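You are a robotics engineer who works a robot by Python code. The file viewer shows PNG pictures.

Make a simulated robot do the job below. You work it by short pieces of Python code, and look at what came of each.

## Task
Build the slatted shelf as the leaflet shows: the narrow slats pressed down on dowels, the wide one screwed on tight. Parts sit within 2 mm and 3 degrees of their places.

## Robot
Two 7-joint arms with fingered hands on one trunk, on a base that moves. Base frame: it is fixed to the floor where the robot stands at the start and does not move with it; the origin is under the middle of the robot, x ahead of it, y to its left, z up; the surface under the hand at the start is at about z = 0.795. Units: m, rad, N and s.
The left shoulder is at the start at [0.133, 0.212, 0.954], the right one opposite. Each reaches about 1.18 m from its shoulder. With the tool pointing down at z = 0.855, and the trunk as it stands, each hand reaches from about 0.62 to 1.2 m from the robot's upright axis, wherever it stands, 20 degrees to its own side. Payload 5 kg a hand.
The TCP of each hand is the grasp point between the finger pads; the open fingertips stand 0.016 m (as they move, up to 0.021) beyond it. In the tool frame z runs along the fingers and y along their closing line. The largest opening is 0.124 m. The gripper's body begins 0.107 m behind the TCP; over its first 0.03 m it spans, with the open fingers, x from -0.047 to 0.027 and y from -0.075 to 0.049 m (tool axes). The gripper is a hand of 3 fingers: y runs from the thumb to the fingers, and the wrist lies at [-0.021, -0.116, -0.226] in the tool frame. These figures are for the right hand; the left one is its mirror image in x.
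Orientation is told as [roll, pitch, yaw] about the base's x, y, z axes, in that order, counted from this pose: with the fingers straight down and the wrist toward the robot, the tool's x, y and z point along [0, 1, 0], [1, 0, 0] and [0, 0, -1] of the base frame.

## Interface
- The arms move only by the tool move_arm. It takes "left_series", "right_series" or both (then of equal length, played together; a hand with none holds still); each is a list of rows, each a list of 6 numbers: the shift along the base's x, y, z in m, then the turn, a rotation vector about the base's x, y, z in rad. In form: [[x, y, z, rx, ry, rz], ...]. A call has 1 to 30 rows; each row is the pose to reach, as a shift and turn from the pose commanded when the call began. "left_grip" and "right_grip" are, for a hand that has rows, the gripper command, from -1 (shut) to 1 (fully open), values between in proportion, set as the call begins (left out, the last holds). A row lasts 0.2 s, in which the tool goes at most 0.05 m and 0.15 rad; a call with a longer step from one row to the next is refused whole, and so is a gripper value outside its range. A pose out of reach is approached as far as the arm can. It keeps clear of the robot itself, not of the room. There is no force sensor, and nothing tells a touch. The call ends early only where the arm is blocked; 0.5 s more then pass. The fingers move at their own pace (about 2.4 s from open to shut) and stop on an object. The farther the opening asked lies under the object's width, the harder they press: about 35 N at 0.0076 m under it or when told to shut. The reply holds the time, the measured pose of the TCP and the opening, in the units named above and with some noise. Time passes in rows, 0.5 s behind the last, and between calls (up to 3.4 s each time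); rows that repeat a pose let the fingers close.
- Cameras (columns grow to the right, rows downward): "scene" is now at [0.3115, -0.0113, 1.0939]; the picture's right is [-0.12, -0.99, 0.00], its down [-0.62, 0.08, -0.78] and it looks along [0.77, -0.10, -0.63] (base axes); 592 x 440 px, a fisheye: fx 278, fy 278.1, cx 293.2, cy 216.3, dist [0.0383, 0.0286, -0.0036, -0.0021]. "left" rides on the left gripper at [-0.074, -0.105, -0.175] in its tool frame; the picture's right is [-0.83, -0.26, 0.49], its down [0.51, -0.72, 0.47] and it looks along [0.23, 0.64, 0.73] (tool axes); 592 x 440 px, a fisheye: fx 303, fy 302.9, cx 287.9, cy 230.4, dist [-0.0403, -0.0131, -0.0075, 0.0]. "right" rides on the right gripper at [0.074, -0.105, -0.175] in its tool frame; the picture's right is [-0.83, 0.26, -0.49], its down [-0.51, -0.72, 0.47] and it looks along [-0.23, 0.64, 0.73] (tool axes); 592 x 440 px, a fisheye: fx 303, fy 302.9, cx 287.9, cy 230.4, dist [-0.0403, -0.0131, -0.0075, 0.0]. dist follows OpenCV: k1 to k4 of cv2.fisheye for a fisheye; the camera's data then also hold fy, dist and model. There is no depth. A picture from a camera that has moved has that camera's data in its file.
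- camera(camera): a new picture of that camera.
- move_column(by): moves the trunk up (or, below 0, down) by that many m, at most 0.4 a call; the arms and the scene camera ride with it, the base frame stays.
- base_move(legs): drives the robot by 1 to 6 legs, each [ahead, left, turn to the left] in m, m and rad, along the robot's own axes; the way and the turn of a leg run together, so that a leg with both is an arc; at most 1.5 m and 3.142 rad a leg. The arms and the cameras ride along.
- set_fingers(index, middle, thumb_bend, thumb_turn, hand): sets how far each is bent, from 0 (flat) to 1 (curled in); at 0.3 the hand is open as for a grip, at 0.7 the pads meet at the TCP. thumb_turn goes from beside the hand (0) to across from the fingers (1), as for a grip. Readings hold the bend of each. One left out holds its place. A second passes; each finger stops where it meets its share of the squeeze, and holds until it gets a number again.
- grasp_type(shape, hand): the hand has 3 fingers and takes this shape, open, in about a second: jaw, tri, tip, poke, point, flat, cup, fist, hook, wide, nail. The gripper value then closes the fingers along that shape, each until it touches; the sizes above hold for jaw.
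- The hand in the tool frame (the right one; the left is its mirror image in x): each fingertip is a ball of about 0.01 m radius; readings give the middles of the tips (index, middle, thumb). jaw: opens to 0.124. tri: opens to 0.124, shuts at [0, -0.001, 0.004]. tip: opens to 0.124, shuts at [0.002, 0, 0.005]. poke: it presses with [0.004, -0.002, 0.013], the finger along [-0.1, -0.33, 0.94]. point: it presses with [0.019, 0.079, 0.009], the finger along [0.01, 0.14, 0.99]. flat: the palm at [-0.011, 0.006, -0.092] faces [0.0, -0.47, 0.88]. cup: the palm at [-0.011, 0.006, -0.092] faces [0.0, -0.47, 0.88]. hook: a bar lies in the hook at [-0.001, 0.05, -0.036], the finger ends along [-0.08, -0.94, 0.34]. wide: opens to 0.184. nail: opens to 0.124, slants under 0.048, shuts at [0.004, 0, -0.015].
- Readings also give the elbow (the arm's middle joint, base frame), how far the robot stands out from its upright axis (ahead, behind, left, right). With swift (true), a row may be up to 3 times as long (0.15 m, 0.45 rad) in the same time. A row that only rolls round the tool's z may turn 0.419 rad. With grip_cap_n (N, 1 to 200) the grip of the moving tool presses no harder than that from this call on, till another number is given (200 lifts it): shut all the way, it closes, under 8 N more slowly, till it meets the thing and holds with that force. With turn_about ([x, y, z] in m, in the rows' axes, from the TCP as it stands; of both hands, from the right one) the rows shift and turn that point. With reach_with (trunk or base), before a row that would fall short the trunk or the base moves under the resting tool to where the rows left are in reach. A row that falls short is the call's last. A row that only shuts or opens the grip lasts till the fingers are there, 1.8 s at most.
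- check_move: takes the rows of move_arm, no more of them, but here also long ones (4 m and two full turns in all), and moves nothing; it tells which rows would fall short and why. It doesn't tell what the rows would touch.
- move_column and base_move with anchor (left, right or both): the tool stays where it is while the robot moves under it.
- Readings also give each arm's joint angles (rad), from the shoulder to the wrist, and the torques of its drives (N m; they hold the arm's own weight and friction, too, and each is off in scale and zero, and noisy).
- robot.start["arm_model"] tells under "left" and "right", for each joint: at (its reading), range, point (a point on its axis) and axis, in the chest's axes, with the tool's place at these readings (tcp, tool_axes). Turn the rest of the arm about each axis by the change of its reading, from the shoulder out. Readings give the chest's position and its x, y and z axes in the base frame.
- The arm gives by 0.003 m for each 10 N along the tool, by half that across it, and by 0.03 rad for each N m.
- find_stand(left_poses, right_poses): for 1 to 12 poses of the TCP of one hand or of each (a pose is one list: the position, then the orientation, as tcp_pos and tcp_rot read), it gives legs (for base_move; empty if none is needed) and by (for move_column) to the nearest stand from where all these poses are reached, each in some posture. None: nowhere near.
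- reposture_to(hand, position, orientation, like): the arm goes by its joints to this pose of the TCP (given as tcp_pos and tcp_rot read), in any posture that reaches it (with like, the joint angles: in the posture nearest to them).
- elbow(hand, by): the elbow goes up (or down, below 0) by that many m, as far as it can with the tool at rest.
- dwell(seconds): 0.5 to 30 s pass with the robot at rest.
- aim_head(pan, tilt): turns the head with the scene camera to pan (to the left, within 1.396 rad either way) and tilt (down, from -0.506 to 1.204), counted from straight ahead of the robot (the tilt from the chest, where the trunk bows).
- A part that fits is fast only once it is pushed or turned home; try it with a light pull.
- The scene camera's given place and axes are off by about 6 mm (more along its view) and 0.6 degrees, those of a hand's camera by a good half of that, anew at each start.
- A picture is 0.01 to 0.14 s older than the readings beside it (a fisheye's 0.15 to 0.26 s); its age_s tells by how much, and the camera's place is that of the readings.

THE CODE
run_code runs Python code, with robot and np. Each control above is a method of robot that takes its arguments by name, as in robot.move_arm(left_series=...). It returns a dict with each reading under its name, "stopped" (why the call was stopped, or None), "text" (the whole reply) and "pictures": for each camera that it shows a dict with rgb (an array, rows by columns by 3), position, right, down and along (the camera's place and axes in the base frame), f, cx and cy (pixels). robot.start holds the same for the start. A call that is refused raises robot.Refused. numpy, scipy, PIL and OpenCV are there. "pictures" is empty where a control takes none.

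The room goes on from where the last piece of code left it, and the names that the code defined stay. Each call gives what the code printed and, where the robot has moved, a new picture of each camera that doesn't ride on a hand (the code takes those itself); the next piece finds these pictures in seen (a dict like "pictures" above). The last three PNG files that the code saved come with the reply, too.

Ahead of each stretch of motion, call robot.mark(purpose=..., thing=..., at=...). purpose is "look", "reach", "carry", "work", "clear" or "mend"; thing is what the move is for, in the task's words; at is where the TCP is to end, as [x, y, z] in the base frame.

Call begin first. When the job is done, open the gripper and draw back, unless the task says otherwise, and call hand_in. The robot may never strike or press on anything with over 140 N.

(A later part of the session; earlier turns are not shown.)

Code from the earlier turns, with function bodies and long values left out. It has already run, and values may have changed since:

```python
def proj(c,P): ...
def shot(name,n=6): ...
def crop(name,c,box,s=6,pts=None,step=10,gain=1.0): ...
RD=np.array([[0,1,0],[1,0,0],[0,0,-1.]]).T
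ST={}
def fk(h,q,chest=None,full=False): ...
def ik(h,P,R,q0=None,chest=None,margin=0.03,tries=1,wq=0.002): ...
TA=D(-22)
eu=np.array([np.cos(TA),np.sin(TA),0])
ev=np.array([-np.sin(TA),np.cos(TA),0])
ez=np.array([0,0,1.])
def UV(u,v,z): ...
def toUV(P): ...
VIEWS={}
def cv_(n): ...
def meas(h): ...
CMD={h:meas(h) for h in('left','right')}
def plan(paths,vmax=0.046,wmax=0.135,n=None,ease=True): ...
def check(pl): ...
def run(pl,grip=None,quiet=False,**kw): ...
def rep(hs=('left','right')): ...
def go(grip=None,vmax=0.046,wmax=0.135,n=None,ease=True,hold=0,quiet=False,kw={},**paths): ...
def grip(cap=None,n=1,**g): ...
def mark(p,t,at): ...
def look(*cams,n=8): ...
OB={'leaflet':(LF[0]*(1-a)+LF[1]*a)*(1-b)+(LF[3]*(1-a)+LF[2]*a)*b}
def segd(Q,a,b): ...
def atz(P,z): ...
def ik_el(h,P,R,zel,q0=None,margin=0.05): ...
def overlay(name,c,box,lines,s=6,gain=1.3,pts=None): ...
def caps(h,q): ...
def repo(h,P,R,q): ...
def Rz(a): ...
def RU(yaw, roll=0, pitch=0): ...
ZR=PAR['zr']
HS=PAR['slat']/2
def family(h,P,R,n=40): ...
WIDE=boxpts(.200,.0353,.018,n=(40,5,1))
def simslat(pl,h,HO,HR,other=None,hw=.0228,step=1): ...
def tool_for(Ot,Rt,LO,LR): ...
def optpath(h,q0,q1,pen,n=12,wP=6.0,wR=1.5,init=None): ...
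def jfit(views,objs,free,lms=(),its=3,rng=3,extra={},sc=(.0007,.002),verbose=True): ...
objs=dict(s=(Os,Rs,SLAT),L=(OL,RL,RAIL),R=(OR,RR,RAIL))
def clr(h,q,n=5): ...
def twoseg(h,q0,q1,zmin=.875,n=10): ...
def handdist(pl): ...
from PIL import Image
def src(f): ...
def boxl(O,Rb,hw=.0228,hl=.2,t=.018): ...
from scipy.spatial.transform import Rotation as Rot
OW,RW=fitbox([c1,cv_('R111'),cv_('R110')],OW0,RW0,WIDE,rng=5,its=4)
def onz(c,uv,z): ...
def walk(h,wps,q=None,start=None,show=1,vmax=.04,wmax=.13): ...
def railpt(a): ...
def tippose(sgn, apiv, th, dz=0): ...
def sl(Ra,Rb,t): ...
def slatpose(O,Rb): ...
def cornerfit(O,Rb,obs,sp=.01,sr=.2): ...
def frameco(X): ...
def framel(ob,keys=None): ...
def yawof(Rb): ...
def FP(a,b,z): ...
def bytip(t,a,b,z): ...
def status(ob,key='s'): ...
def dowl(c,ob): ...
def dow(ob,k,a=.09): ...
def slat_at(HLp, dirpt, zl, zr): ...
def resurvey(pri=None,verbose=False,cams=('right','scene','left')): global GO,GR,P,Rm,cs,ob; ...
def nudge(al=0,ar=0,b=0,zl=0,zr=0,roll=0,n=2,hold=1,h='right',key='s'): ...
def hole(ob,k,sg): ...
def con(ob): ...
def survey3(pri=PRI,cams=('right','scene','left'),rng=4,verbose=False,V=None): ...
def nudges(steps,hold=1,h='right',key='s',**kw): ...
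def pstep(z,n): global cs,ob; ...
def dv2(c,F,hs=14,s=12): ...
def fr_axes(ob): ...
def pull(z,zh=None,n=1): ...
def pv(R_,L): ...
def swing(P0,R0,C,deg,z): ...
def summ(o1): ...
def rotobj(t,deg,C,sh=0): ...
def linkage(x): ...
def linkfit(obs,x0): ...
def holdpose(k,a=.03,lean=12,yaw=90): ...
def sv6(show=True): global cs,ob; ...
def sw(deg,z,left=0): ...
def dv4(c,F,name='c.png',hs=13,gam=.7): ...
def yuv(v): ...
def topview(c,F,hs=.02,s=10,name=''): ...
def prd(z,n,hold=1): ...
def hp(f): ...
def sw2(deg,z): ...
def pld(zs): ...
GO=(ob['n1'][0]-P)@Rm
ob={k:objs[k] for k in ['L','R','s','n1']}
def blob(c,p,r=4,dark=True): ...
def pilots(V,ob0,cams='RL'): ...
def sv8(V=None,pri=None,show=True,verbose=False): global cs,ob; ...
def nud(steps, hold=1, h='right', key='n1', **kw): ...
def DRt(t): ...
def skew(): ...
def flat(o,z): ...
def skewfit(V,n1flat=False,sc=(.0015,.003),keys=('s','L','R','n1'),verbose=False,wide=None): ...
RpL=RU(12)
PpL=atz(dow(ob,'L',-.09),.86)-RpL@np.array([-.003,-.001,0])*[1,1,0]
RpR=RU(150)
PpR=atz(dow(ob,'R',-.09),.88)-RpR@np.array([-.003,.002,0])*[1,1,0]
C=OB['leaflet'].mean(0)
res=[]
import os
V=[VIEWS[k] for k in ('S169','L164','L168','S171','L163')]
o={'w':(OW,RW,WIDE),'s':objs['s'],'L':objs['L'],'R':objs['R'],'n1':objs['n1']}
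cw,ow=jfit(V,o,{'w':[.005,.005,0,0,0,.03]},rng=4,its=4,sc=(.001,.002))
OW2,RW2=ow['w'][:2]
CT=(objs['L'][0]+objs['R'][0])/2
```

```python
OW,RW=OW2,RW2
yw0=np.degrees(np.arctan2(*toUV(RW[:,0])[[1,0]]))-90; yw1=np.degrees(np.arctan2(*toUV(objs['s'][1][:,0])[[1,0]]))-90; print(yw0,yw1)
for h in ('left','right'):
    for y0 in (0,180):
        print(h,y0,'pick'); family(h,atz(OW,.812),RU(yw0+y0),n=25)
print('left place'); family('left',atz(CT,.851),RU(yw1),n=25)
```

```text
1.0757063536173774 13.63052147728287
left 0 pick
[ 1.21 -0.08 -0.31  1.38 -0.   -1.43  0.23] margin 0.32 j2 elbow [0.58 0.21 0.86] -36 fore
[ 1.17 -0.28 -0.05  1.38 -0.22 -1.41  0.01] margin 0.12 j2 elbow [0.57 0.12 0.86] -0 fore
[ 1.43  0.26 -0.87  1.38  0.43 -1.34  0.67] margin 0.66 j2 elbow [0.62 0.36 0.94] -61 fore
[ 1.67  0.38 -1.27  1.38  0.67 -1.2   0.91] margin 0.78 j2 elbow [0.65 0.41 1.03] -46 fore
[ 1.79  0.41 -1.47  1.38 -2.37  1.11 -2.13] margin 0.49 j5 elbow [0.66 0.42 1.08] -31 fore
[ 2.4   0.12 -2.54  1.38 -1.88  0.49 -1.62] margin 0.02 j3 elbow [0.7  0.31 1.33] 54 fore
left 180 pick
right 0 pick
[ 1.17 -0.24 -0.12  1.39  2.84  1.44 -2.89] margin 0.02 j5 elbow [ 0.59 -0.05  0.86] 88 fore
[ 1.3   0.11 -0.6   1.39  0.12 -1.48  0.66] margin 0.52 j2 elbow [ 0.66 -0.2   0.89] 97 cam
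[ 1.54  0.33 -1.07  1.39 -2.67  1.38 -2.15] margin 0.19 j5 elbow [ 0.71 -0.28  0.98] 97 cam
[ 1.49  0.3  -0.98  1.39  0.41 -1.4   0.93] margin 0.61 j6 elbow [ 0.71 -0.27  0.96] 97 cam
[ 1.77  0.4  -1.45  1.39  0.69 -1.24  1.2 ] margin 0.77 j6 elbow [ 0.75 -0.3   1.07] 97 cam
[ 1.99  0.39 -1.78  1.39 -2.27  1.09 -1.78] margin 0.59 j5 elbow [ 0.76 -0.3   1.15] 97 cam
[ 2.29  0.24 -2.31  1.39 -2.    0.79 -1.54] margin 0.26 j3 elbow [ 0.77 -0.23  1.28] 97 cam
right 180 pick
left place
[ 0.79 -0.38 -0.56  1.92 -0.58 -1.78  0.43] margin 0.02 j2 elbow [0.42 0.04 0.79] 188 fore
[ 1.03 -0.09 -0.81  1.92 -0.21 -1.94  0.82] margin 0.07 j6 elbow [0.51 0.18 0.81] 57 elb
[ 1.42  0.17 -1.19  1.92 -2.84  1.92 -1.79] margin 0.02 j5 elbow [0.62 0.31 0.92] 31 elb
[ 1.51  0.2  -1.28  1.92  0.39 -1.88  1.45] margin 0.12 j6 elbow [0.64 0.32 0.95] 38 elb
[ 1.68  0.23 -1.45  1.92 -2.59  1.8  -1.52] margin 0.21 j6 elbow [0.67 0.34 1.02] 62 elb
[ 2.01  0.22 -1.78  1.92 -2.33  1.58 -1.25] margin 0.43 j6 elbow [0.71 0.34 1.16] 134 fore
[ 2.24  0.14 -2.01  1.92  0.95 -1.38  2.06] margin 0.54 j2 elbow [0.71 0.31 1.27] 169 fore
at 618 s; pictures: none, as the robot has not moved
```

```python
P0=atz(PpR,.875)
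wps=[(atz(PpR,.90),RU(145)),(UV(.90,-.17,.93),RU(95)),(UV(1.02,-.02,.91),RU(35)),(atz(OW,.865),RU(yw0)),(atz(OW,.812),RU(yw0))]
q,p=walk('right',wps,start=(P0,RpR),show=2)
q2,p2=walk('right',[(atz(OW,.86)-.02*eu,RU(yw0)),(UV(1.0,0.0,.895),RU(5)),(atz(CT,.885),RU(yw1)),(atz(CT,.851),RU(yw1))],q=q,start=p[-1],show=2)
```

```text
0 [ 0.797 -0.261  0.903] [ 2.08  1.16 -1.73  1.83 -0.97  1.52  1.37] dq 0.10 e 0.0 382 fing/le el [ 0.57 -0.6   1.2 ]
2 [ 0.815 -0.245  0.918] [ 2.09  1.17 -1.72  1.82 -0.95  1.4   1.57] dq 0.10 e 0.0 364 fing/le el [ 0.57 -0.6   1.2 ]
4 [ 0.851 -0.215  0.926] [ 2.11  1.14 -1.71  1.79 -0.95  1.26  1.78] dq 0.11 e 0.0 334 fing/le el [ 0.58 -0.59  1.21]
6 [ 0.89 -0.18  0.93] [ 2.12  1.09 -1.72  1.76 -1.    1.11  2.02] dq 0.12 e 0.0 303 fing/le el [ 0.6  -0.58  1.21]
8 [ 0.92  -0.149  0.929] [ 2.14  1.05 -1.76  1.77 -1.1   0.95  2.31] dq 0.15 e 0.0 277 fing/le el [ 0.61 -0.57  1.22]
10 [ 0.949 -0.116  0.926] [ 2.18  0.99 -1.81  1.78 -1.27  0.8   2.67] dq 0.19 e 0.0 255 fing/le el [ 0.63 -0.55  1.23]
12 [ 0.977 -0.079  0.921] [ 2.58  0.75 -2.41  1.78 -1.16  0.4   2.98] dq 0.57 e 0.0 240 fing/le el [ 0.67 -0.47  1.36]
14 [ 1.006 -0.04   0.914] [ 2.61  0.57 -2.55  1.65 -0.86  0.29  2.98] dq 0.11 e 37.8 246 fing/le el [ 0.7  -0.4   1.39]
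16 [1.039 0.009 0.905] [ 2.54  0.45 -2.55  1.49 -0.64  0.28  2.98] dq 0.12 e 82.9 231 cam/le el [ 0.73 -0.34  1.37]
18 [1.077 0.072 0.888] [ 2.44  0.33 -2.55  1.32 -0.41  0.22  2.98] dq 0.11 e 127.8 200 cam/le el [ 0.75 -0.29  1.34]
20 [1.092 0.096 0.851] [ 2.35  0.31 -2.55  1.32 -0.23  0.01  2.98] dq 0.12 e 162.7 182 cam/le el [ 0.76 -0.28  1.3 ]
21 [1.092 0.096 0.812] [ 2.41  0.11 -2.55  1.39  1.27 -0.62  1.7 ] dq 1.49 e 0.0 97 cam/le el [ 0.76 -0.18  1.33]
0 [1.079 0.099 0.849] [ 2.47  0.12 -2.53  1.46  1.29 -0.64  1.7 ] dq 0.07 e 0.0 82 cam/le el [ 0.75 -0.19  1.36]
2 [1.038 0.049 0.886] [ 2.58  0.26 -2.52  1.66  1.19 -0.67  1.73] dq 0.10 e 0.0 85 cam/le el [ 0.73 -0.25  1.4 ]
4 [ 0.987 -0.008  0.895] [ 2.64  0.41 -2.54  1.87  1.04 -0.69  1.78] dq 0.10 e 0.0 130 cam/le el [ 0.71 -0.33  1.42]
6 [ 0.92  -0.048  0.893] [ 2.68  0.55 -2.55  2.07  0.88 -0.75  1.83] dq 0.10 e 0.0 182 cam/le el [ 0.69 -0.39  1.42]
8 [ 0.851 -0.084  0.887] [ 2.69  0.72 -2.55  2.25  0.75 -0.83  1.79] dq 0.09 e 0.0 238 fing/le el [ 0.66 -0.46  1.39]
9 [ 0.847 -0.086  0.851] [ 2.6   0.72 -2.54  2.24  0.65 -0.83  1.83] dq 0.10 e 0.0 228 cam/le el [ 0.67 -0.46  1.36]
at 618 s; pictures: none, as the robot has not moved
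```

```python
qa,e=ik('right',UV(.83,-.24,.93),RU(130),np.array(ST['right_joint angles']),wq=.001); print(qa,e)
Ppre=atz(OW,.90)-.02*eu
for zel in (1.10,1.18,1.26):
    qb,e=ik_el('right',Ppre,RU(yw0),zel,np.array([1.9,.4,-1.6,1.4,.8,-1.15,1.3])); print(zel,np.round(qb,2),e)
    for q in np.linspace(qa,qb,9):
        P_,R_=fk('right',q); print('   ',np.round(toUV(P_),2),np.round(np.degrees(Rot.from_matrix(Rz(-TA)@R_@RD.T).as_euler('xyz'))),clr('right',q,1))
```

```text
[ 2.1082  1.1367 -1.7084  1.7808 -0.9325  1.4379  1.5546] 1.20573697358925e-06
1.1 [ 1.83  0.43 -1.37  1.51  0.74 -1.38  1.18] 1.324007174974368e-13
    [ 0.83 -0.24  0.93] [ -0.  -0. 130.] ['361 fing/leaflet']
    [ 0.89 -0.11  0.96] [-15. -13. 122.] ['240 fing/leaflet']
    [ 0.95 -0.01  1.01] [-25. -27. 111.] ['155 fing/leaflet']
    [1.02 0.06 1.06] [-27. -40.  96.] ['164 fing/leaflet']
    [1.09 0.09 1.09] [-19. -49.  73.] ['227 fing/leaflet']
    [1.14 0.1  1.07] [ -3. -48.  44.] ['185 cam/leaflet']
    [1.16 0.1  1.03] [  6. -37.  21.] ['153 cam/leaflet']
    [1.14 0.1  0.96] [  6. -20.   8.] ['125 cam/leaflet']
    [1.07 0.1  0.9 ] [0. 0. 1.] ['93 cam/leaflet']
1.18 [ 2.03  0.44 -1.67  1.51  0.91 -1.24  1.32] 1.1459676091344331e-11
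    [ 0.83 -0.24  0.93] [ -0.  -0. 130.] ['361 fing/leaflet']
    [ 0.88 -0.12  0.96] [-13. -13. 121.] ['243 fing/leaflet']
    [ 0.94 -0.02  1.01] [-20. -27. 110.] ['157 fing/leaflet']
    [1.   0.05 1.05] [-19. -39.  93.] ['149 fing/leaflet']
    [1.07 0.09 1.07] [ -9. -45.  69.] ['201 fing/leaflet']
    [1.12 0.11 1.05] [  3. -43.  43.] ['189 cam/leaflet']
    [1.14 0.11 1.01] [  9. -32.  23.] ['152 cam/leaflet']
    [1.13 0.1  0.95] [  8. -17.  10.] ['123 cam/leaflet']
    [1.07 0.1  0.9 ] [-0.  0.  1.] ['93 cam/leaflet']
1.26 [ 2.23  0.39 -1.96  1.51  1.06 -1.07  1.44] 8.227882193353879e-10
    [ 0.83 -0.24  0.93] [ -0.  -0. 130.] ['361 fing/leaflet']
    [ 0.87 -0.12  0.96] [-10. -14. 121.] ['244 fing/leaflet']
    [ 0.92 -0.02  1.  ] [-14. -27. 109.] ['154 fing/leaflet']
    [0.98 0.06 1.03] [-11. -37.  91.] ['126 fing/leaflet']
    [1.04 0.1  1.05] [ -1. -41.  69.] ['166 fing/leaflet']
    [1.09 0.12 1.03] [  8. -37.  45.] ['186 cam/leaflet']
    [1.12 0.13 0.99] [ 12. -27.  27.] ['146 cam/leaflet']
    [1.11 0.12 0.94] [  9. -14.  13.] ['117 cam/leaflet']
    [1.07 0.1  0.9 ] [-0. -0.  1.] ['93 cam/leaflet']
at 618 s; pictures: none, as the robot has not moved
```

```python
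qb,e=ik_el('right',Ppre,RU(yw0),1.2,np.array([1.9,.4,-1.6,1.4,.8,-1.15,1.3]))
qpl,p=walk('right',[(atz(OW,.812),RU(yw0)),(atz(OW,.85)-.01*ev,RU(yw0)),(UV(1.05,-.07,.89),RU(5)),(atz(CT,.885),RU(yw1)),(atz(CT,.851),RU(yw1))],q=qb,start=(Ppre,RU(yw0)),show=3)
def hd(ql,qr):
    A=caps('left',ql); B=caps('right',qr)
    d=min((segd(np.linspace(a,b,12),c,d)-r1-r2,k1,k2) for k1,(a,b,r1) in A.items() for k2,(c,d,r2) in B.items()); return '%.0f %s/%s'%(d[0]*1e3,d[1],d[2])
for P_,y in [((.72,.05,.90),12),((.71,.08,.90),0),((.72,.08,.90),-15),((.73,.09,.90),-25),((.811,.064,.875),-30),((.811,.064,.875),-45),((.811,.064,.875),-60)]:
    ql,e=ik('left',UV(*P_),RU(y),np.array(ST['left_joint angles']),wq=.001); print(P_,y,np.round(ql,2),round(e*1e3,1),hd(ql,qpl),clr('left',ql,2))
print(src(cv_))
```

```text
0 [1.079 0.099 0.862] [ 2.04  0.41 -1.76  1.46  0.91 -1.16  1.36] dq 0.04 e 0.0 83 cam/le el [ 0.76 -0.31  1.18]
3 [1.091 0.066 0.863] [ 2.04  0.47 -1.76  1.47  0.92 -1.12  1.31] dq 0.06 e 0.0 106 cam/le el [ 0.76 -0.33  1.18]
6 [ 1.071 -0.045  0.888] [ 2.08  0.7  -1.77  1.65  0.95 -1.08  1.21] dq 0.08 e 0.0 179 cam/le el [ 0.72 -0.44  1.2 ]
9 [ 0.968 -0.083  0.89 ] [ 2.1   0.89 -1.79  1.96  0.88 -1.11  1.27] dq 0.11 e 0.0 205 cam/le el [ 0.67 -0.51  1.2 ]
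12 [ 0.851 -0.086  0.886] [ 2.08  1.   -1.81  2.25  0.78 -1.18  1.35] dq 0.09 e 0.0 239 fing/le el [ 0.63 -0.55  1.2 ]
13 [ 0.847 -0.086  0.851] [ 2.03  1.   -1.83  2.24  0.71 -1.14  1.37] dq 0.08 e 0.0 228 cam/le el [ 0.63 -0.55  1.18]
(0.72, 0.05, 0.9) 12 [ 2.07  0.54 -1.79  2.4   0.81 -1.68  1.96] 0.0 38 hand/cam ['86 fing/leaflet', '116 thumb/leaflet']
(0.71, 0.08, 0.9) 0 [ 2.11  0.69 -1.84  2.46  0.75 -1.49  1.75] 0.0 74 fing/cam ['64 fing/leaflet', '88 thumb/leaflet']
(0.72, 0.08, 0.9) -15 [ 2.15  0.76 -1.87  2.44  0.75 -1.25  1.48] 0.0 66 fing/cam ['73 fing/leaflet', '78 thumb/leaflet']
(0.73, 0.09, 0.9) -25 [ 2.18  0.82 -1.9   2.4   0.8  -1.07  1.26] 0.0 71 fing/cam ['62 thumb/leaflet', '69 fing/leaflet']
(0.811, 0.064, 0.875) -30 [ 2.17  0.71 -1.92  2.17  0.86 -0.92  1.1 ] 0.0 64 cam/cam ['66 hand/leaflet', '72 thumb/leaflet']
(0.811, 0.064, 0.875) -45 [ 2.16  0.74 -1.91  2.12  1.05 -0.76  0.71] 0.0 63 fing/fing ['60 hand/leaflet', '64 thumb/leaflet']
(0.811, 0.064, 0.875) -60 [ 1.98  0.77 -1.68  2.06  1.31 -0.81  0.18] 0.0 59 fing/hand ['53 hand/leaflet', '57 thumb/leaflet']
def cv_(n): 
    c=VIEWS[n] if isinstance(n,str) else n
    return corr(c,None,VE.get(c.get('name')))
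at 618 s; pictures: none, as the robot has not moved
```

```python
mark('clear','narrow slat',UV(.83,-.24,.93))
run({'left':[(atz(PpL,z),RpL) for z in (.838,.856)],'right':[(atz(PpR,z),RpR) for z in (.86,.878)]},quiet=True)
go(grip={'right':.62},left=[(UV(.72,.07,.90),RU(2))],right=[(atz(PpR,.90)+.008*eu,RU(145)),(UV(.83,-.24,.93),RU(130))],quiet=True)
mark('reach','wide slat',Ppre)
repo('right',Ppre,RU(yw0),qb)
rep(['left'])
cs=look('right','left','scene')
o={'w':(OW,RW,WIDE),'s':objs['s'],'L':objs['L'],'R':objs['R'],'n1':objs['n1']}
cw,ow=jfit(cs,o,{'w':[.005,.005,0,0,0,.03]},rng=4,its=4,sc=(.001,.002))
print(toUV(ow['w'][0]),yuv(ow['w'][1][:,0]))
overlay('a.png',cw[0],(0,0,592,440),framel(ow),s=2); overlay('b.png',cw[1],(0,0,592,440),framel(ow),s=2)
```

```text
repo None
right t 627.2 uv [1.0717 0.0966 0.8991] rpy [ -0.11  -0.06 -20.97] err mm [-0.4  0.1 -0.9] mrad [-2.  -1.  -0.8] w 0.0997 
   q [ 2.089  0.44  -1.733  1.532  0.934 -1.215  1.363] elbow uv [ 0.77   -0.3217  1.196 ] tq [37.31 -0.88 14.34 -0.99 -1.22  0.53  0.06]
left t 627.2 uv [0.7206 0.0702 0.8996] rpy [ -0.06   0.   -19.88] err mm [ 0.6  0.2 -0.4] mrad [-1.  -0.   2.1] w 0.0 
   q [ 2.119  0.651 -1.831  2.452  0.759 -1.527  1.798] elbow uv [0.622  0.5232 1.2043] tq [45.01  0.13 21.35  2.24 -1.29 -0.2   0.33]
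['R172', 'L172', 'S172']
[('R172', 'w', 69, 0.08), ('L172', 'w', 59, 0.08), ('L172', 's', 77, 0.07), ('L172', 'L', 10, 0.11), ('L172', 'R', 32, 0.11), ('L172', 'n1', 83, 0.34), ('S172', 'w', 62, 0.11), ('S172', 's', 71, 0.08), ('S172', 'L', 10, 0.23), ('S172', 'R', 35, 0.11), ('S172', 'n1', 77, 0.09)]
lm []
cams [[1.6, -0.2, -0.3, 1.0, 2.1, 0.0], [0.5, -0.1, -0.0, -1.9, 0.6, 1.6], [0.0, -1.0, 0.0, -0.9, 0.8, 0.5]]
w sd [0.39 0.39 0.   0.   0.   1.77]
[1.0914 0.097  0.8126] 91.19731751987347
at 630 s; pictures: scene, a.png, b.png
```

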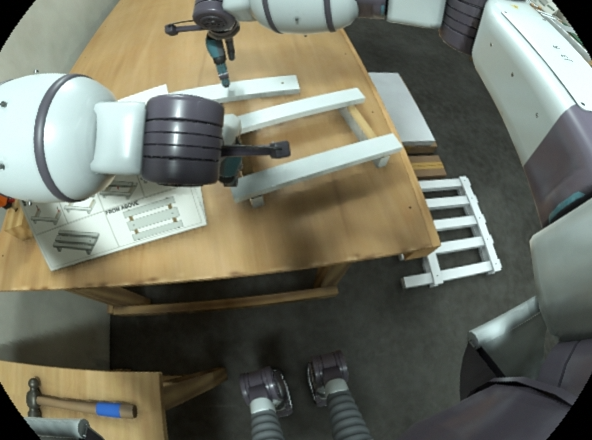

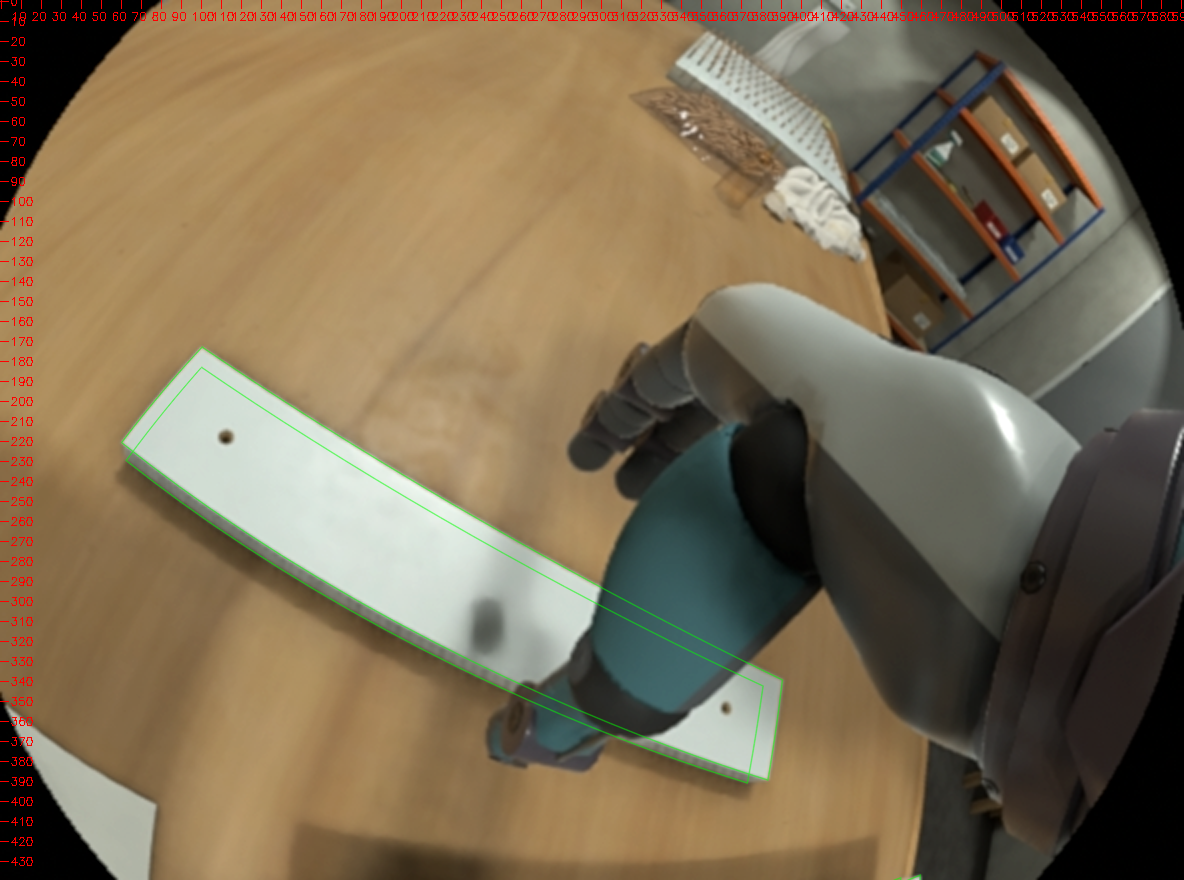

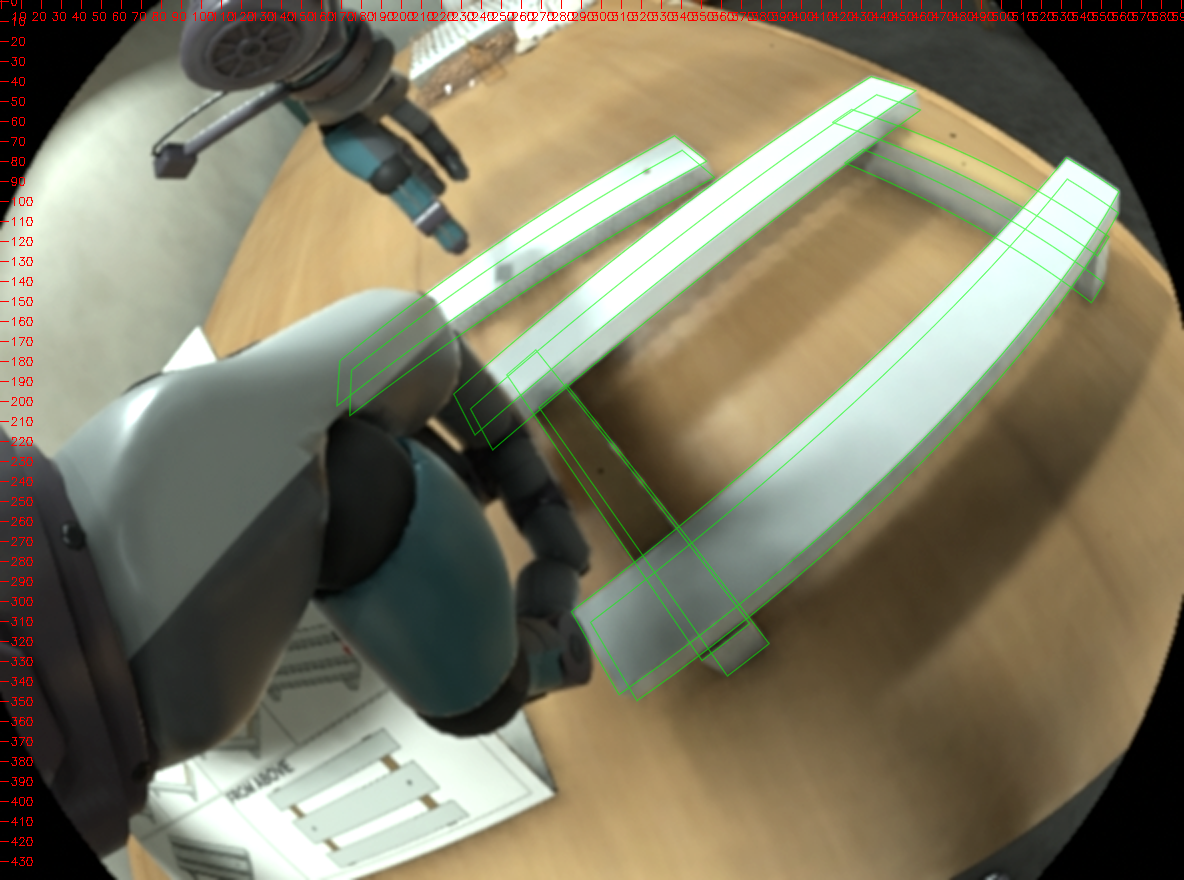

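```python
OW,RW=ow['w'][:2]; objs['w']=ow['w']
for p in ((112.7,218),(362.5,353.5)):
    b=blob(cw[0],p,r=6); print(b,np.round((onz(cw[0],b,OW[2])-OW)@RW*1e3,1))
print(ST['right_fingertips'])
print(np.round(GO*1e3,1))
a=crop(None,cw[0],(100,205,126,231),20); b=crop(None,cw[0],(350,341,376,367),20); Image.fromarray(np.hstack([a,b])).save('a.png')
```

```text
[112.4565 218.4021] [155.1   0.4   0. ]
[362.3758 353.66  ] [-154.3    0.    -0. ]
[[0.0088, 0.0598, 0.005], [-0.0156, 0.0603, 0.0054], [0.0005, -0.0601, 0.0027]]
[ 0.1 -0.7 -7.4]
at 630 s; pictures: a.png
```

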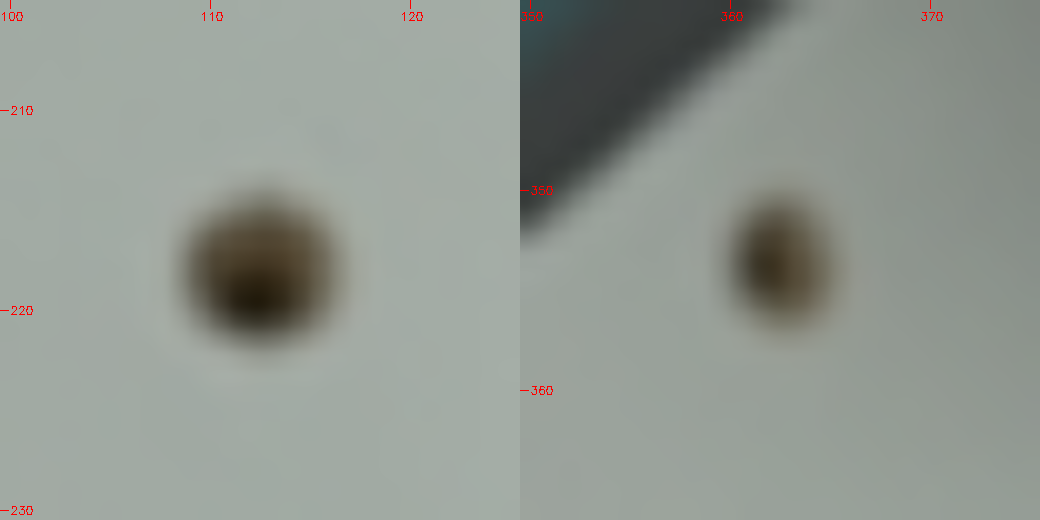

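```python
yw0=yuv(RW[:,0])-90; Rg=RU(yw0); Pg=atz(OW,.8105)-Rg@np.array([-.001,0,0])
mark('reach','wide slat',Pg)
go(grip={'right':.48},right=[(atz(Pg,.85),Rg),(Pg,Rg)],vmax=.03,hold=1,quiet=True)
grip(cap=200,right=-1)
grip(right=-1)
print(ST['right_fingertips'])
cs=look('right','left','scene')
o={k:objs[k] for k in ('w','s','L','R','n1')}
cw,ow=jfit(cs,o,{'w':[.005,.005,.001,.02,.01,.03]},rng=4,its=4,sc=(.001,.002))
print(toUV(ow['w'][0]),yuv(ow['w'][1][:,0]))
P,Rm=meas('right'); GO=Rm.T@(ow['w'][0]-P); GR=Rm.T@ow['w'][1]; print(GO*1e3,GR)
overlay('a.png',cw[0],(0,0,592,440),framel(ow,['w']),s=2); overlay('b.png',cw[1],(200,40,400,200),framel(ow,['w']),s=5)
```

```text
right t 633.3 uv [1.0902 0.0969 0.8122] rpy [ -0.11  -0.06 -20.86] err mm [-1.2 -1.   1.7] mrad [-2.  -1.  -0.9] w 0.0646 
   q [ 1.976  0.4   -1.756  1.419  0.845 -1.122  1.368] elbow uv [ 0.7699 -0.3019  1.1448] tq [36.65  0.02 13.02  0.2  -1.52  0.61  0.29]
right t 634.1 uv [1.0902 0.0968 0.8122] rpy [ -0.11   0.06 -20.97] err mm [-1.2 -1.1  1.7] mrad [-2.   1.  -2.9] w 0.0586 
   q [ 1.976  0.4   -1.756  1.419  0.846 -1.122  1.367] elbow uv [ 0.7717 -0.3022  1.1471] tq [37.6  -1.22 14.24  0.75 -1.55  0.69  0.16]
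[[0.0088, 0.042, 0.0048], [-0.0163, 0.0406, 0.0052], [0.0006, -0.042, 0.0041]]
['R173', 'L173', 'S173']
[('R173', 'w', 63, 0.12), ('L173', 'w', 48, 0.08), ('L173', 's', 77, 0.09), ('L173', 'L', 10, 0.1), ('L173', 'R', 31, 0.13), ('L173', 'n1', 82, 0.32), ('S173', 'w', 56, 0.11), ('S173', 's', 71, 0.06), ('S173', 'L', 10, 0.18), ('S173', 'R', 35, 0.1), ('S173', 'n1', 79, 0.13)]
lm []
cams [[0.9, 1.3, 0.5, -0.1, 0.7, 2.1], [0.5, -0.2, 0.1, -2.0, 0.6, 1.5], [0.0, -1.0, -0.0, -1.0, 0.8, 0.2]]
w sd [0.43 0.76 0.49 3.31 2.23 2.41]
[1.0899 0.0974 0.8127] 91.15834488000348
[ 0.5289 -0.3229 -0.5269] [[ 1.     -0.0022  0.0004]
 [-0.0022 -1.      0.0009]
 [ 0.0004 -0.0009 -1.    ]]
at 637 s; pictures: scene, a.png, b.png
```

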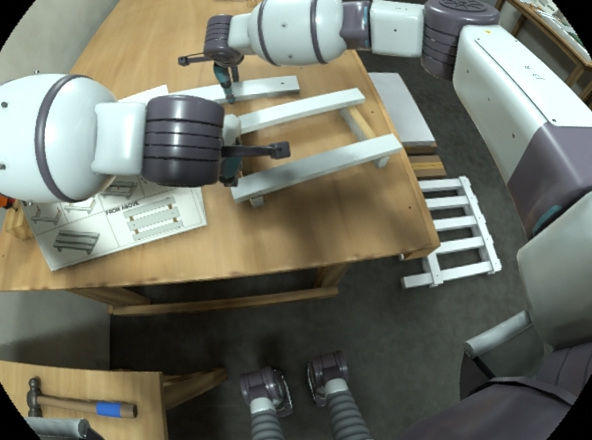

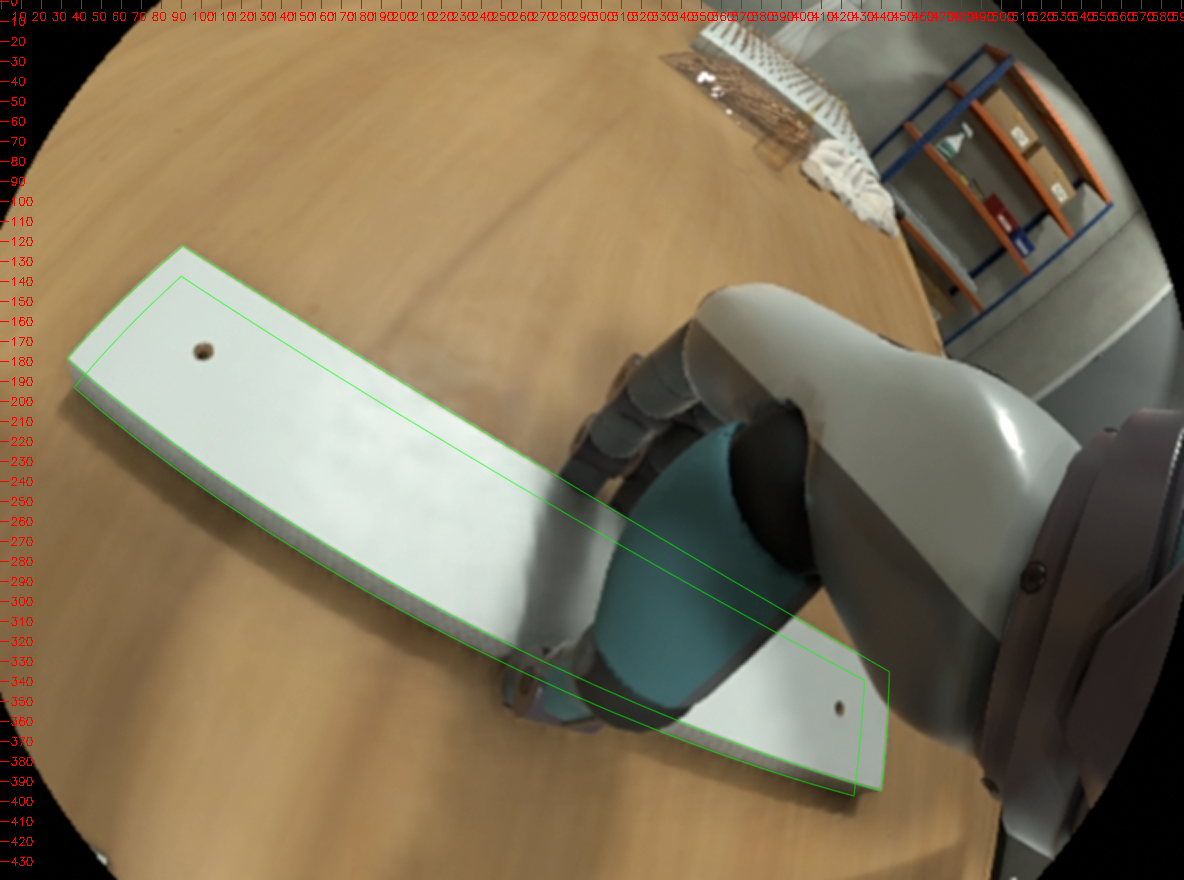

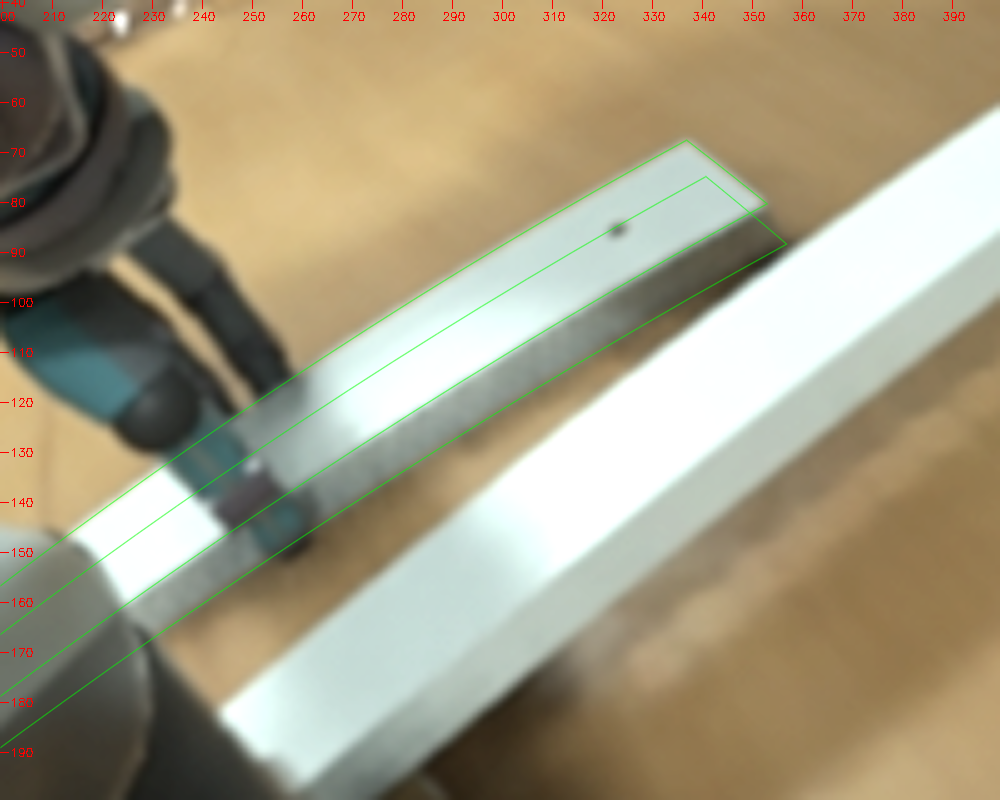

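```python
CT=(objs['L'][0]+objs['R'][0])/2
x=objs['L'][0]-objs['R'][0]; x/=np.linalg.norm(x); RT=np.stack([x,np.cross(ez,x),ez],1)
Pt,Rt=tool_for(atz(CT,ZR+.018+.004),RT,GO,GR)
print(toUV(Pt))
pl=plan({'right':[(atz(Pg,.845)-.004*ev,Rg),(UV(1.075,.0,.893),RU(3)),(UV(1.0,-.07,.90),RU(8)),(atz(Pt,.895)+.012*eu,Rt),(atz(Pt,.878),Rt),(Pt,Rt)]},vmax=.036)
simslat(pl,'right',GO,GR,other='left',hw=.0353); handdist(pl); check(pl)
```

```text
[ 0.8478 -0.0864  0.8564]
 0 tcp [1.091 0.097 0.83 ] zmin 0.812 leaflet 141  other 279 fing
 1 tcp [1.091 0.085 0.858] zmin 0.840 leaflet 145  other 274 fing
 2 tcp [1.089 0.055 0.876] zmin 0.858 leaflet 147  other 269 fing
 3 tcp [1.083 0.023 0.887] zmin 0.870 leaflet 144  other 261 fing
 4 tcp [ 1.07  -0.008  0.894] zmin 0.877 leaflet 133  other 244 fing
 5 tcp [ 1.048 -0.035  0.898] zmin 0.880 leaflet 119  other 216 fing
 6 tcp [ 1.022 -0.058  0.899] zmin 0.882 leaflet 112  other 184 fing
 7 tcp [ 0.991 -0.073  0.9  ] zmin 0.882 leaflet 113  other 146 fing
 8 tcp [ 0.957 -0.081  0.9  ] zmin 0.882 leaflet 114  other 108 fing
 9 tcp [ 0.922 -0.084  0.899] zmin 0.881 leaflet 96  other 69 fing
10 tcp [ 0.888 -0.086  0.897] zmin 0.880 leaflet 82  other 31 fing
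11 tcp [ 0.854 -0.087  0.891] zmin 0.874 leaflet 75  other -5 fing
12 tcp [ 0.848 -0.086  0.869] zmin 0.851 leaflet 74  other 4 fing
13 tcp [ 0.848 -0.086  0.856] zmin 0.839 leaflet 76  other 15 fing
['117 fing/fore', '135 fing/fore', '160 fing/fore', '176 fing/cam', '164 fing/cam', '147 fing/cam', '132 fing/cam', '115 fing/cam', '99 fing/cam', '87 fing/cam', '82 fing/cam', '75 hand/cam', '66 hand/cam', '64 hand/cam']
every row is in reach
right fingertips at the last pose, as now bent (base frame): [[0.796, -0.395, 0.851], [0.792, -0.42, 0.851], [0.711, -0.391, 0.852]]
at 639 s; pictures: scene
```

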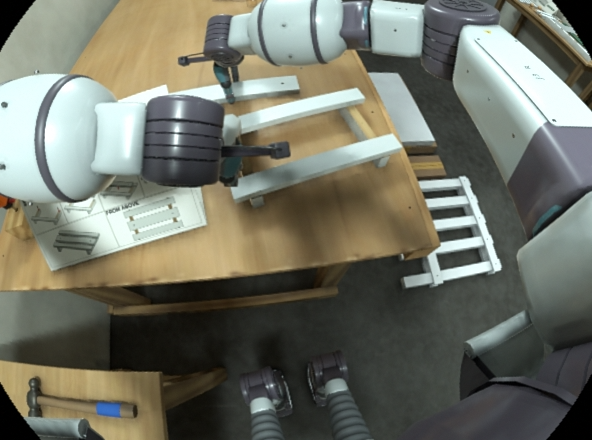

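```python
mark('carry','wide slat',Pt)
P_=pl['right']; Pl,Rl=CMD['left']
run({'right':P_[:6],'left':[(Pl+ez*.015*min(1,(i+1)/4),Rl) for i in range(6)]},quiet=True)
c=shot('right',1); b1=blob(c,(101,175),r=10); b2=blob(c,(419,354),r=6); print(b1,b2,ST['right_width'])
if np.abs(b1-[101,175]).max()<8:
    run({'right':P_[6:]+[P_[-1]]})
    P,Rm=meas('right'); objs['w']=(P+Rm@GO,Rm@GR,WIDE)
    PRW={'s':[.002,.002,0,0,0,.02],'L':[.002,.002,0,0,0,.02],'R':[.002,.002,0,0,0,.02],'n1':[.002,.002,0,0,0,.02],'w':[.004,.004,.002,.02,.02,.03]}
    def wholes(V,o):
        lm=[]
        for i,c in enumerate(V):
            if c['cam']!='right': continue
            for sg in (1,-1):
                p=proj(c,(o['w'][0]+sg*HS*o['w'][1][:,0])[None])[0]
        return lm
    def svw(V=None,show=True,pri=None):
        global cs,ob
        if V is None: V=look('right','left','scene')
        pri=pri or PRW
        cs,ob=jfit2(V,{k:objs[k] for k in pri},pri,[],rng=4,its=4,sc=(.0015,.003),verbose=False,con=con)
        for k in ob: objs[k]=ob[k]
        print({k:round(yawof(v[1]),2) for k,v in ob.items()},'skew',skew(),'roll %.2f'%np.degrees(ob['w'][1][:,2]@ob['L'][1][:,0]))
        for k,sg in(('L',1),('R',-1)):
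            d=(hole(ob,'w',sg)-ob[k][0])*1e3; dx=ob[k][1][:,0]; print(k,'hole - pilot (along, across rail, gap)',np.round([d@dx,d@np.cross(ez,dx),d[2]],1))
        if show:
            overlay('a.png',cs[0],(0,0,592,440),framel(ob),s=2);overlay('b.png',cs[1],(200,20,592,380),framel(ob),s=3)
    svw()
else: crop('a.png',c,(0,0,592,440),2)
```

```text
[101.7746 174.7018] [419.0285 354.4166] 0.0573
right t 644.3 uv [ 0.8507 -0.0849  0.8577] rpy [ 0.06  0.11 -8.37] err mm [2.9 1.6 1.3] mrad [-0.1  2.9  2.4] w 0.0573 
   q [ 2.018  1.    -1.801  2.251  0.714 -1.168  1.36 ] elbow uv [ 0.6336 -0.5517  1.1778] tq [25.21  0.16 14.    4.02 -1.59  0.83  0.24]
['R174', 'L174', 'S174']
{'s': np.float64(101.67), 'L': np.float64(11.83), 'R': np.float64(11.84), 'n1': np.float64(101.68), 'w': np.float64(101.19)} skew 0.16 roll 0.05
L hole - pilot (along, across rail, gap) [4.9 0.8 3.3]
R hole - pilot (along, across rail, gap) [2.3 0.8 4.6]
at 647 s; pictures: scene, a.png, b.png
```

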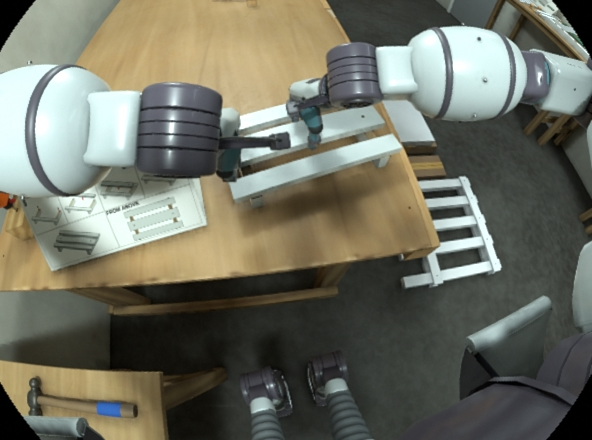

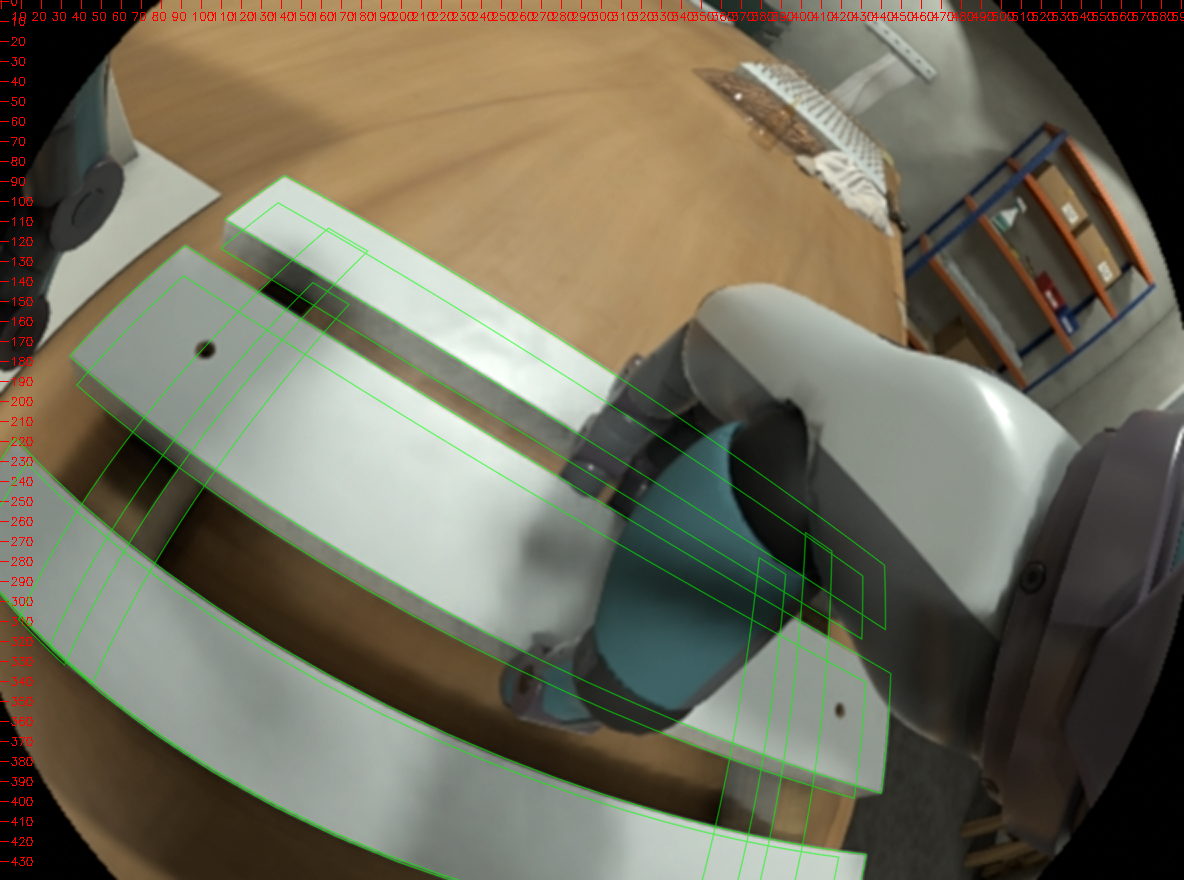

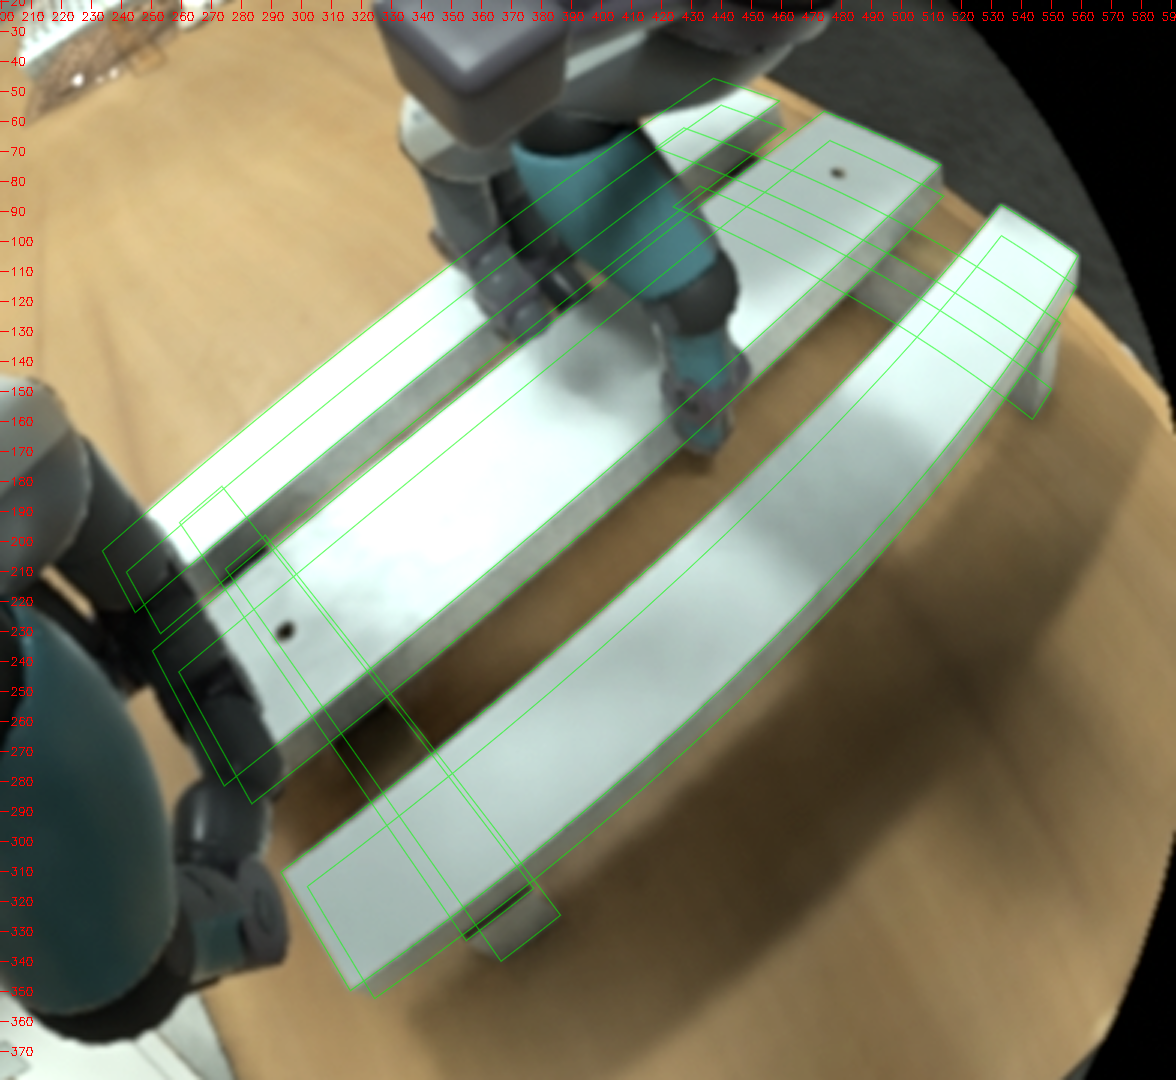

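```python
svw(show=False)
dL=(hole(ob,'w',1)-ob['L'][0])*1e3; dR=(hole(ob,'w',-1)-ob['R'][0])*1e3
bb=RT[:,0]; aa=np.cross(bb,ez)
d=dict(al=-dL@aa,ar=-dR@aa,b=-(dL+dR)@bb/2,zl=1.5-dL[2],zr=1.5-dR[2]); print(d)
mark('carry','wide slat',CMD['right'][0]-.003*aa-.002*ez)
nud([{k:v*.6 for k,v in d.items()},d],hold=2,key='w')
svw(show=False)
```

```text
['R175', 'L175', 'S175']
{'s': np.float64(101.67), 'L': np.float64(11.84), 'R': np.float64(11.85), 'n1': np.float64(101.69), 'w': np.float64(101.39)} skew 0.16 roll 0.19
L hole - pilot (along, across rail, gap) [4.2 0.2 3.8]
R hole - pilot (along, across rail, gap) [2.6 0.2 4.2]
{'al': np.float64(-4.22168787840728), 'ar': np.float64(-2.6294507187066345), 'b': np.float64(-0.20030643023474337), 'zl': np.float64(-2.325027503248757), 'zr': np.float64(-2.70643708877122)}
right t 652.2 uv [ 0.8456 -0.087   0.8538] rpy [ 0.06  0.11 -8.37] err mm [ 1.   0.5 -0.1] mrad [-1.3  2.6 -2.8] w 0.0571 
   q [ 2.011  1.007 -1.803  2.262  0.703 -1.169  1.367] elbow uv [ 0.6304 -0.5549  1.1737] tq [24.98 -0.04 14.12  4.24 -1.74  0.86  0.16]
['R176', 'L176', 'S176']
{'s': np.float64(101.68), 'L': np.float64(11.88), 'R': np.float64(11.89), 'n1': np.float64(101.69), 'w': np.float64(101.43)} skew 0.2 roll 0.09
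L hole - pilot (along, across rail, gap) [-0.6 -1.   0.7]
R hole - pilot (along, across rail, gap) [-2.  -1.   0.8]
at 655 s; pictures: scene
```

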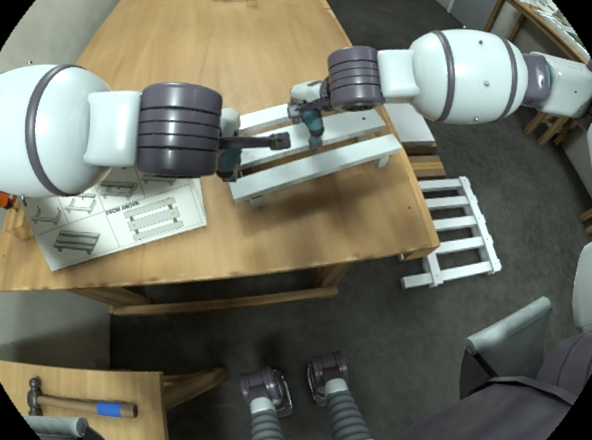

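```python
def wfix(g=1,z=None,hold=2):
    dL=(hole(ob,'w',1)-ob['L'][0])*1e3; dR=(hole(ob,'w',-1)-ob['R'][0])*1e3
    d=dict(al=-g*dL@aa,ar=-g*dR@aa,b=-g*(dL+dR)@bb/2)
    if z is not None: d.update(zl=z-dL[2],zr=z-dR[2])
    print({k:round(v,1) for k,v in d.items()}); nud([d],hold=hold,key='w'); svw(show=False)
wfix()
```

```text
{'al': np.float64(0.6), 'ar': np.float64(2.0), 'b': np.float64(1.0)}
right t 657.6 uv [ 0.8457 -0.0869  0.8538] rpy [ 0.    0.11 -7.91] err mm [ 0.1 -0.7 -0.1] mrad [-2.3  2.4  0.7] w 0.0571 
   q [ 2.011  1.009 -1.803  2.26   0.705 -1.162  1.356] elbow uv [ 0.6313 -0.5538  1.1752] tq [24.04  1.58 14.29  3.57 -1.67  0.85  0.22]
['R177', 'L177', 'S177']
{'s': np.float64(101.68), 'L': np.float64(11.93), 'R': np.float64(11.95), 'n1': np.float64(101.7), 'w': np.float64(101.99)} skew 0.25 roll 0.39
L hole - pilot (along, across rail, gap) [-2.4 -0.2  1.3]
R hole - pilot (along, across rail, gap) [-0.8 -0.1  1.1]
at 660 s; pictures: scene
```

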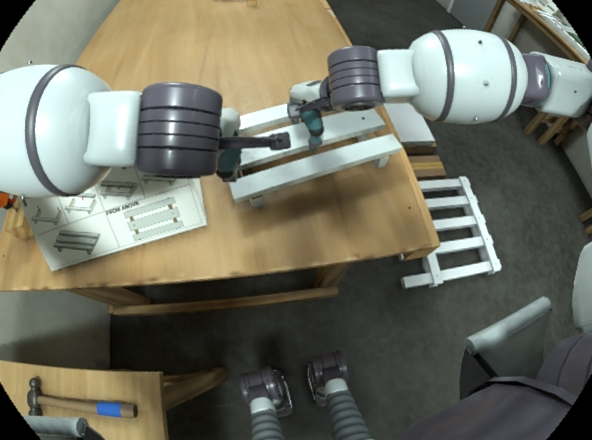

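```python
nud([dict(al=2.2,ar=1.1,b=.1,zl=-.5,zr=-.5)],hold=2,key='w'); svw(show=False)
```

```text
right t 662.9 uv [ 0.8461 -0.0857  0.8533] rpy [ 0.    0.11 -7.91] err mm [-1.1 -0.  -0.1] mrad [-2.3  2.4  4.3] w 0.0571 
   q [ 2.011  1.005 -1.801  2.258  0.705 -1.162  1.356] elbow uv [ 0.6324 -0.5537  1.1725] tq [24.87  0.39 14.03  4.85 -1.67  0.83  0.17]
['R178', 'L178', 'S178']
{'s': np.float64(101.68), 'L': np.float64(11.87), 'R': np.float64(11.88), 'n1': np.float64(101.7), 'w': np.float64(102.3)} skew 0.18 roll 0.12
L hole - pilot (along, across rail, gap) [-2.2 -0.2  0.1]
R hole - pilot (along, across rail, gap) [ 1.1 -0.1  0.8]
at 666 s; pictures: scene
```

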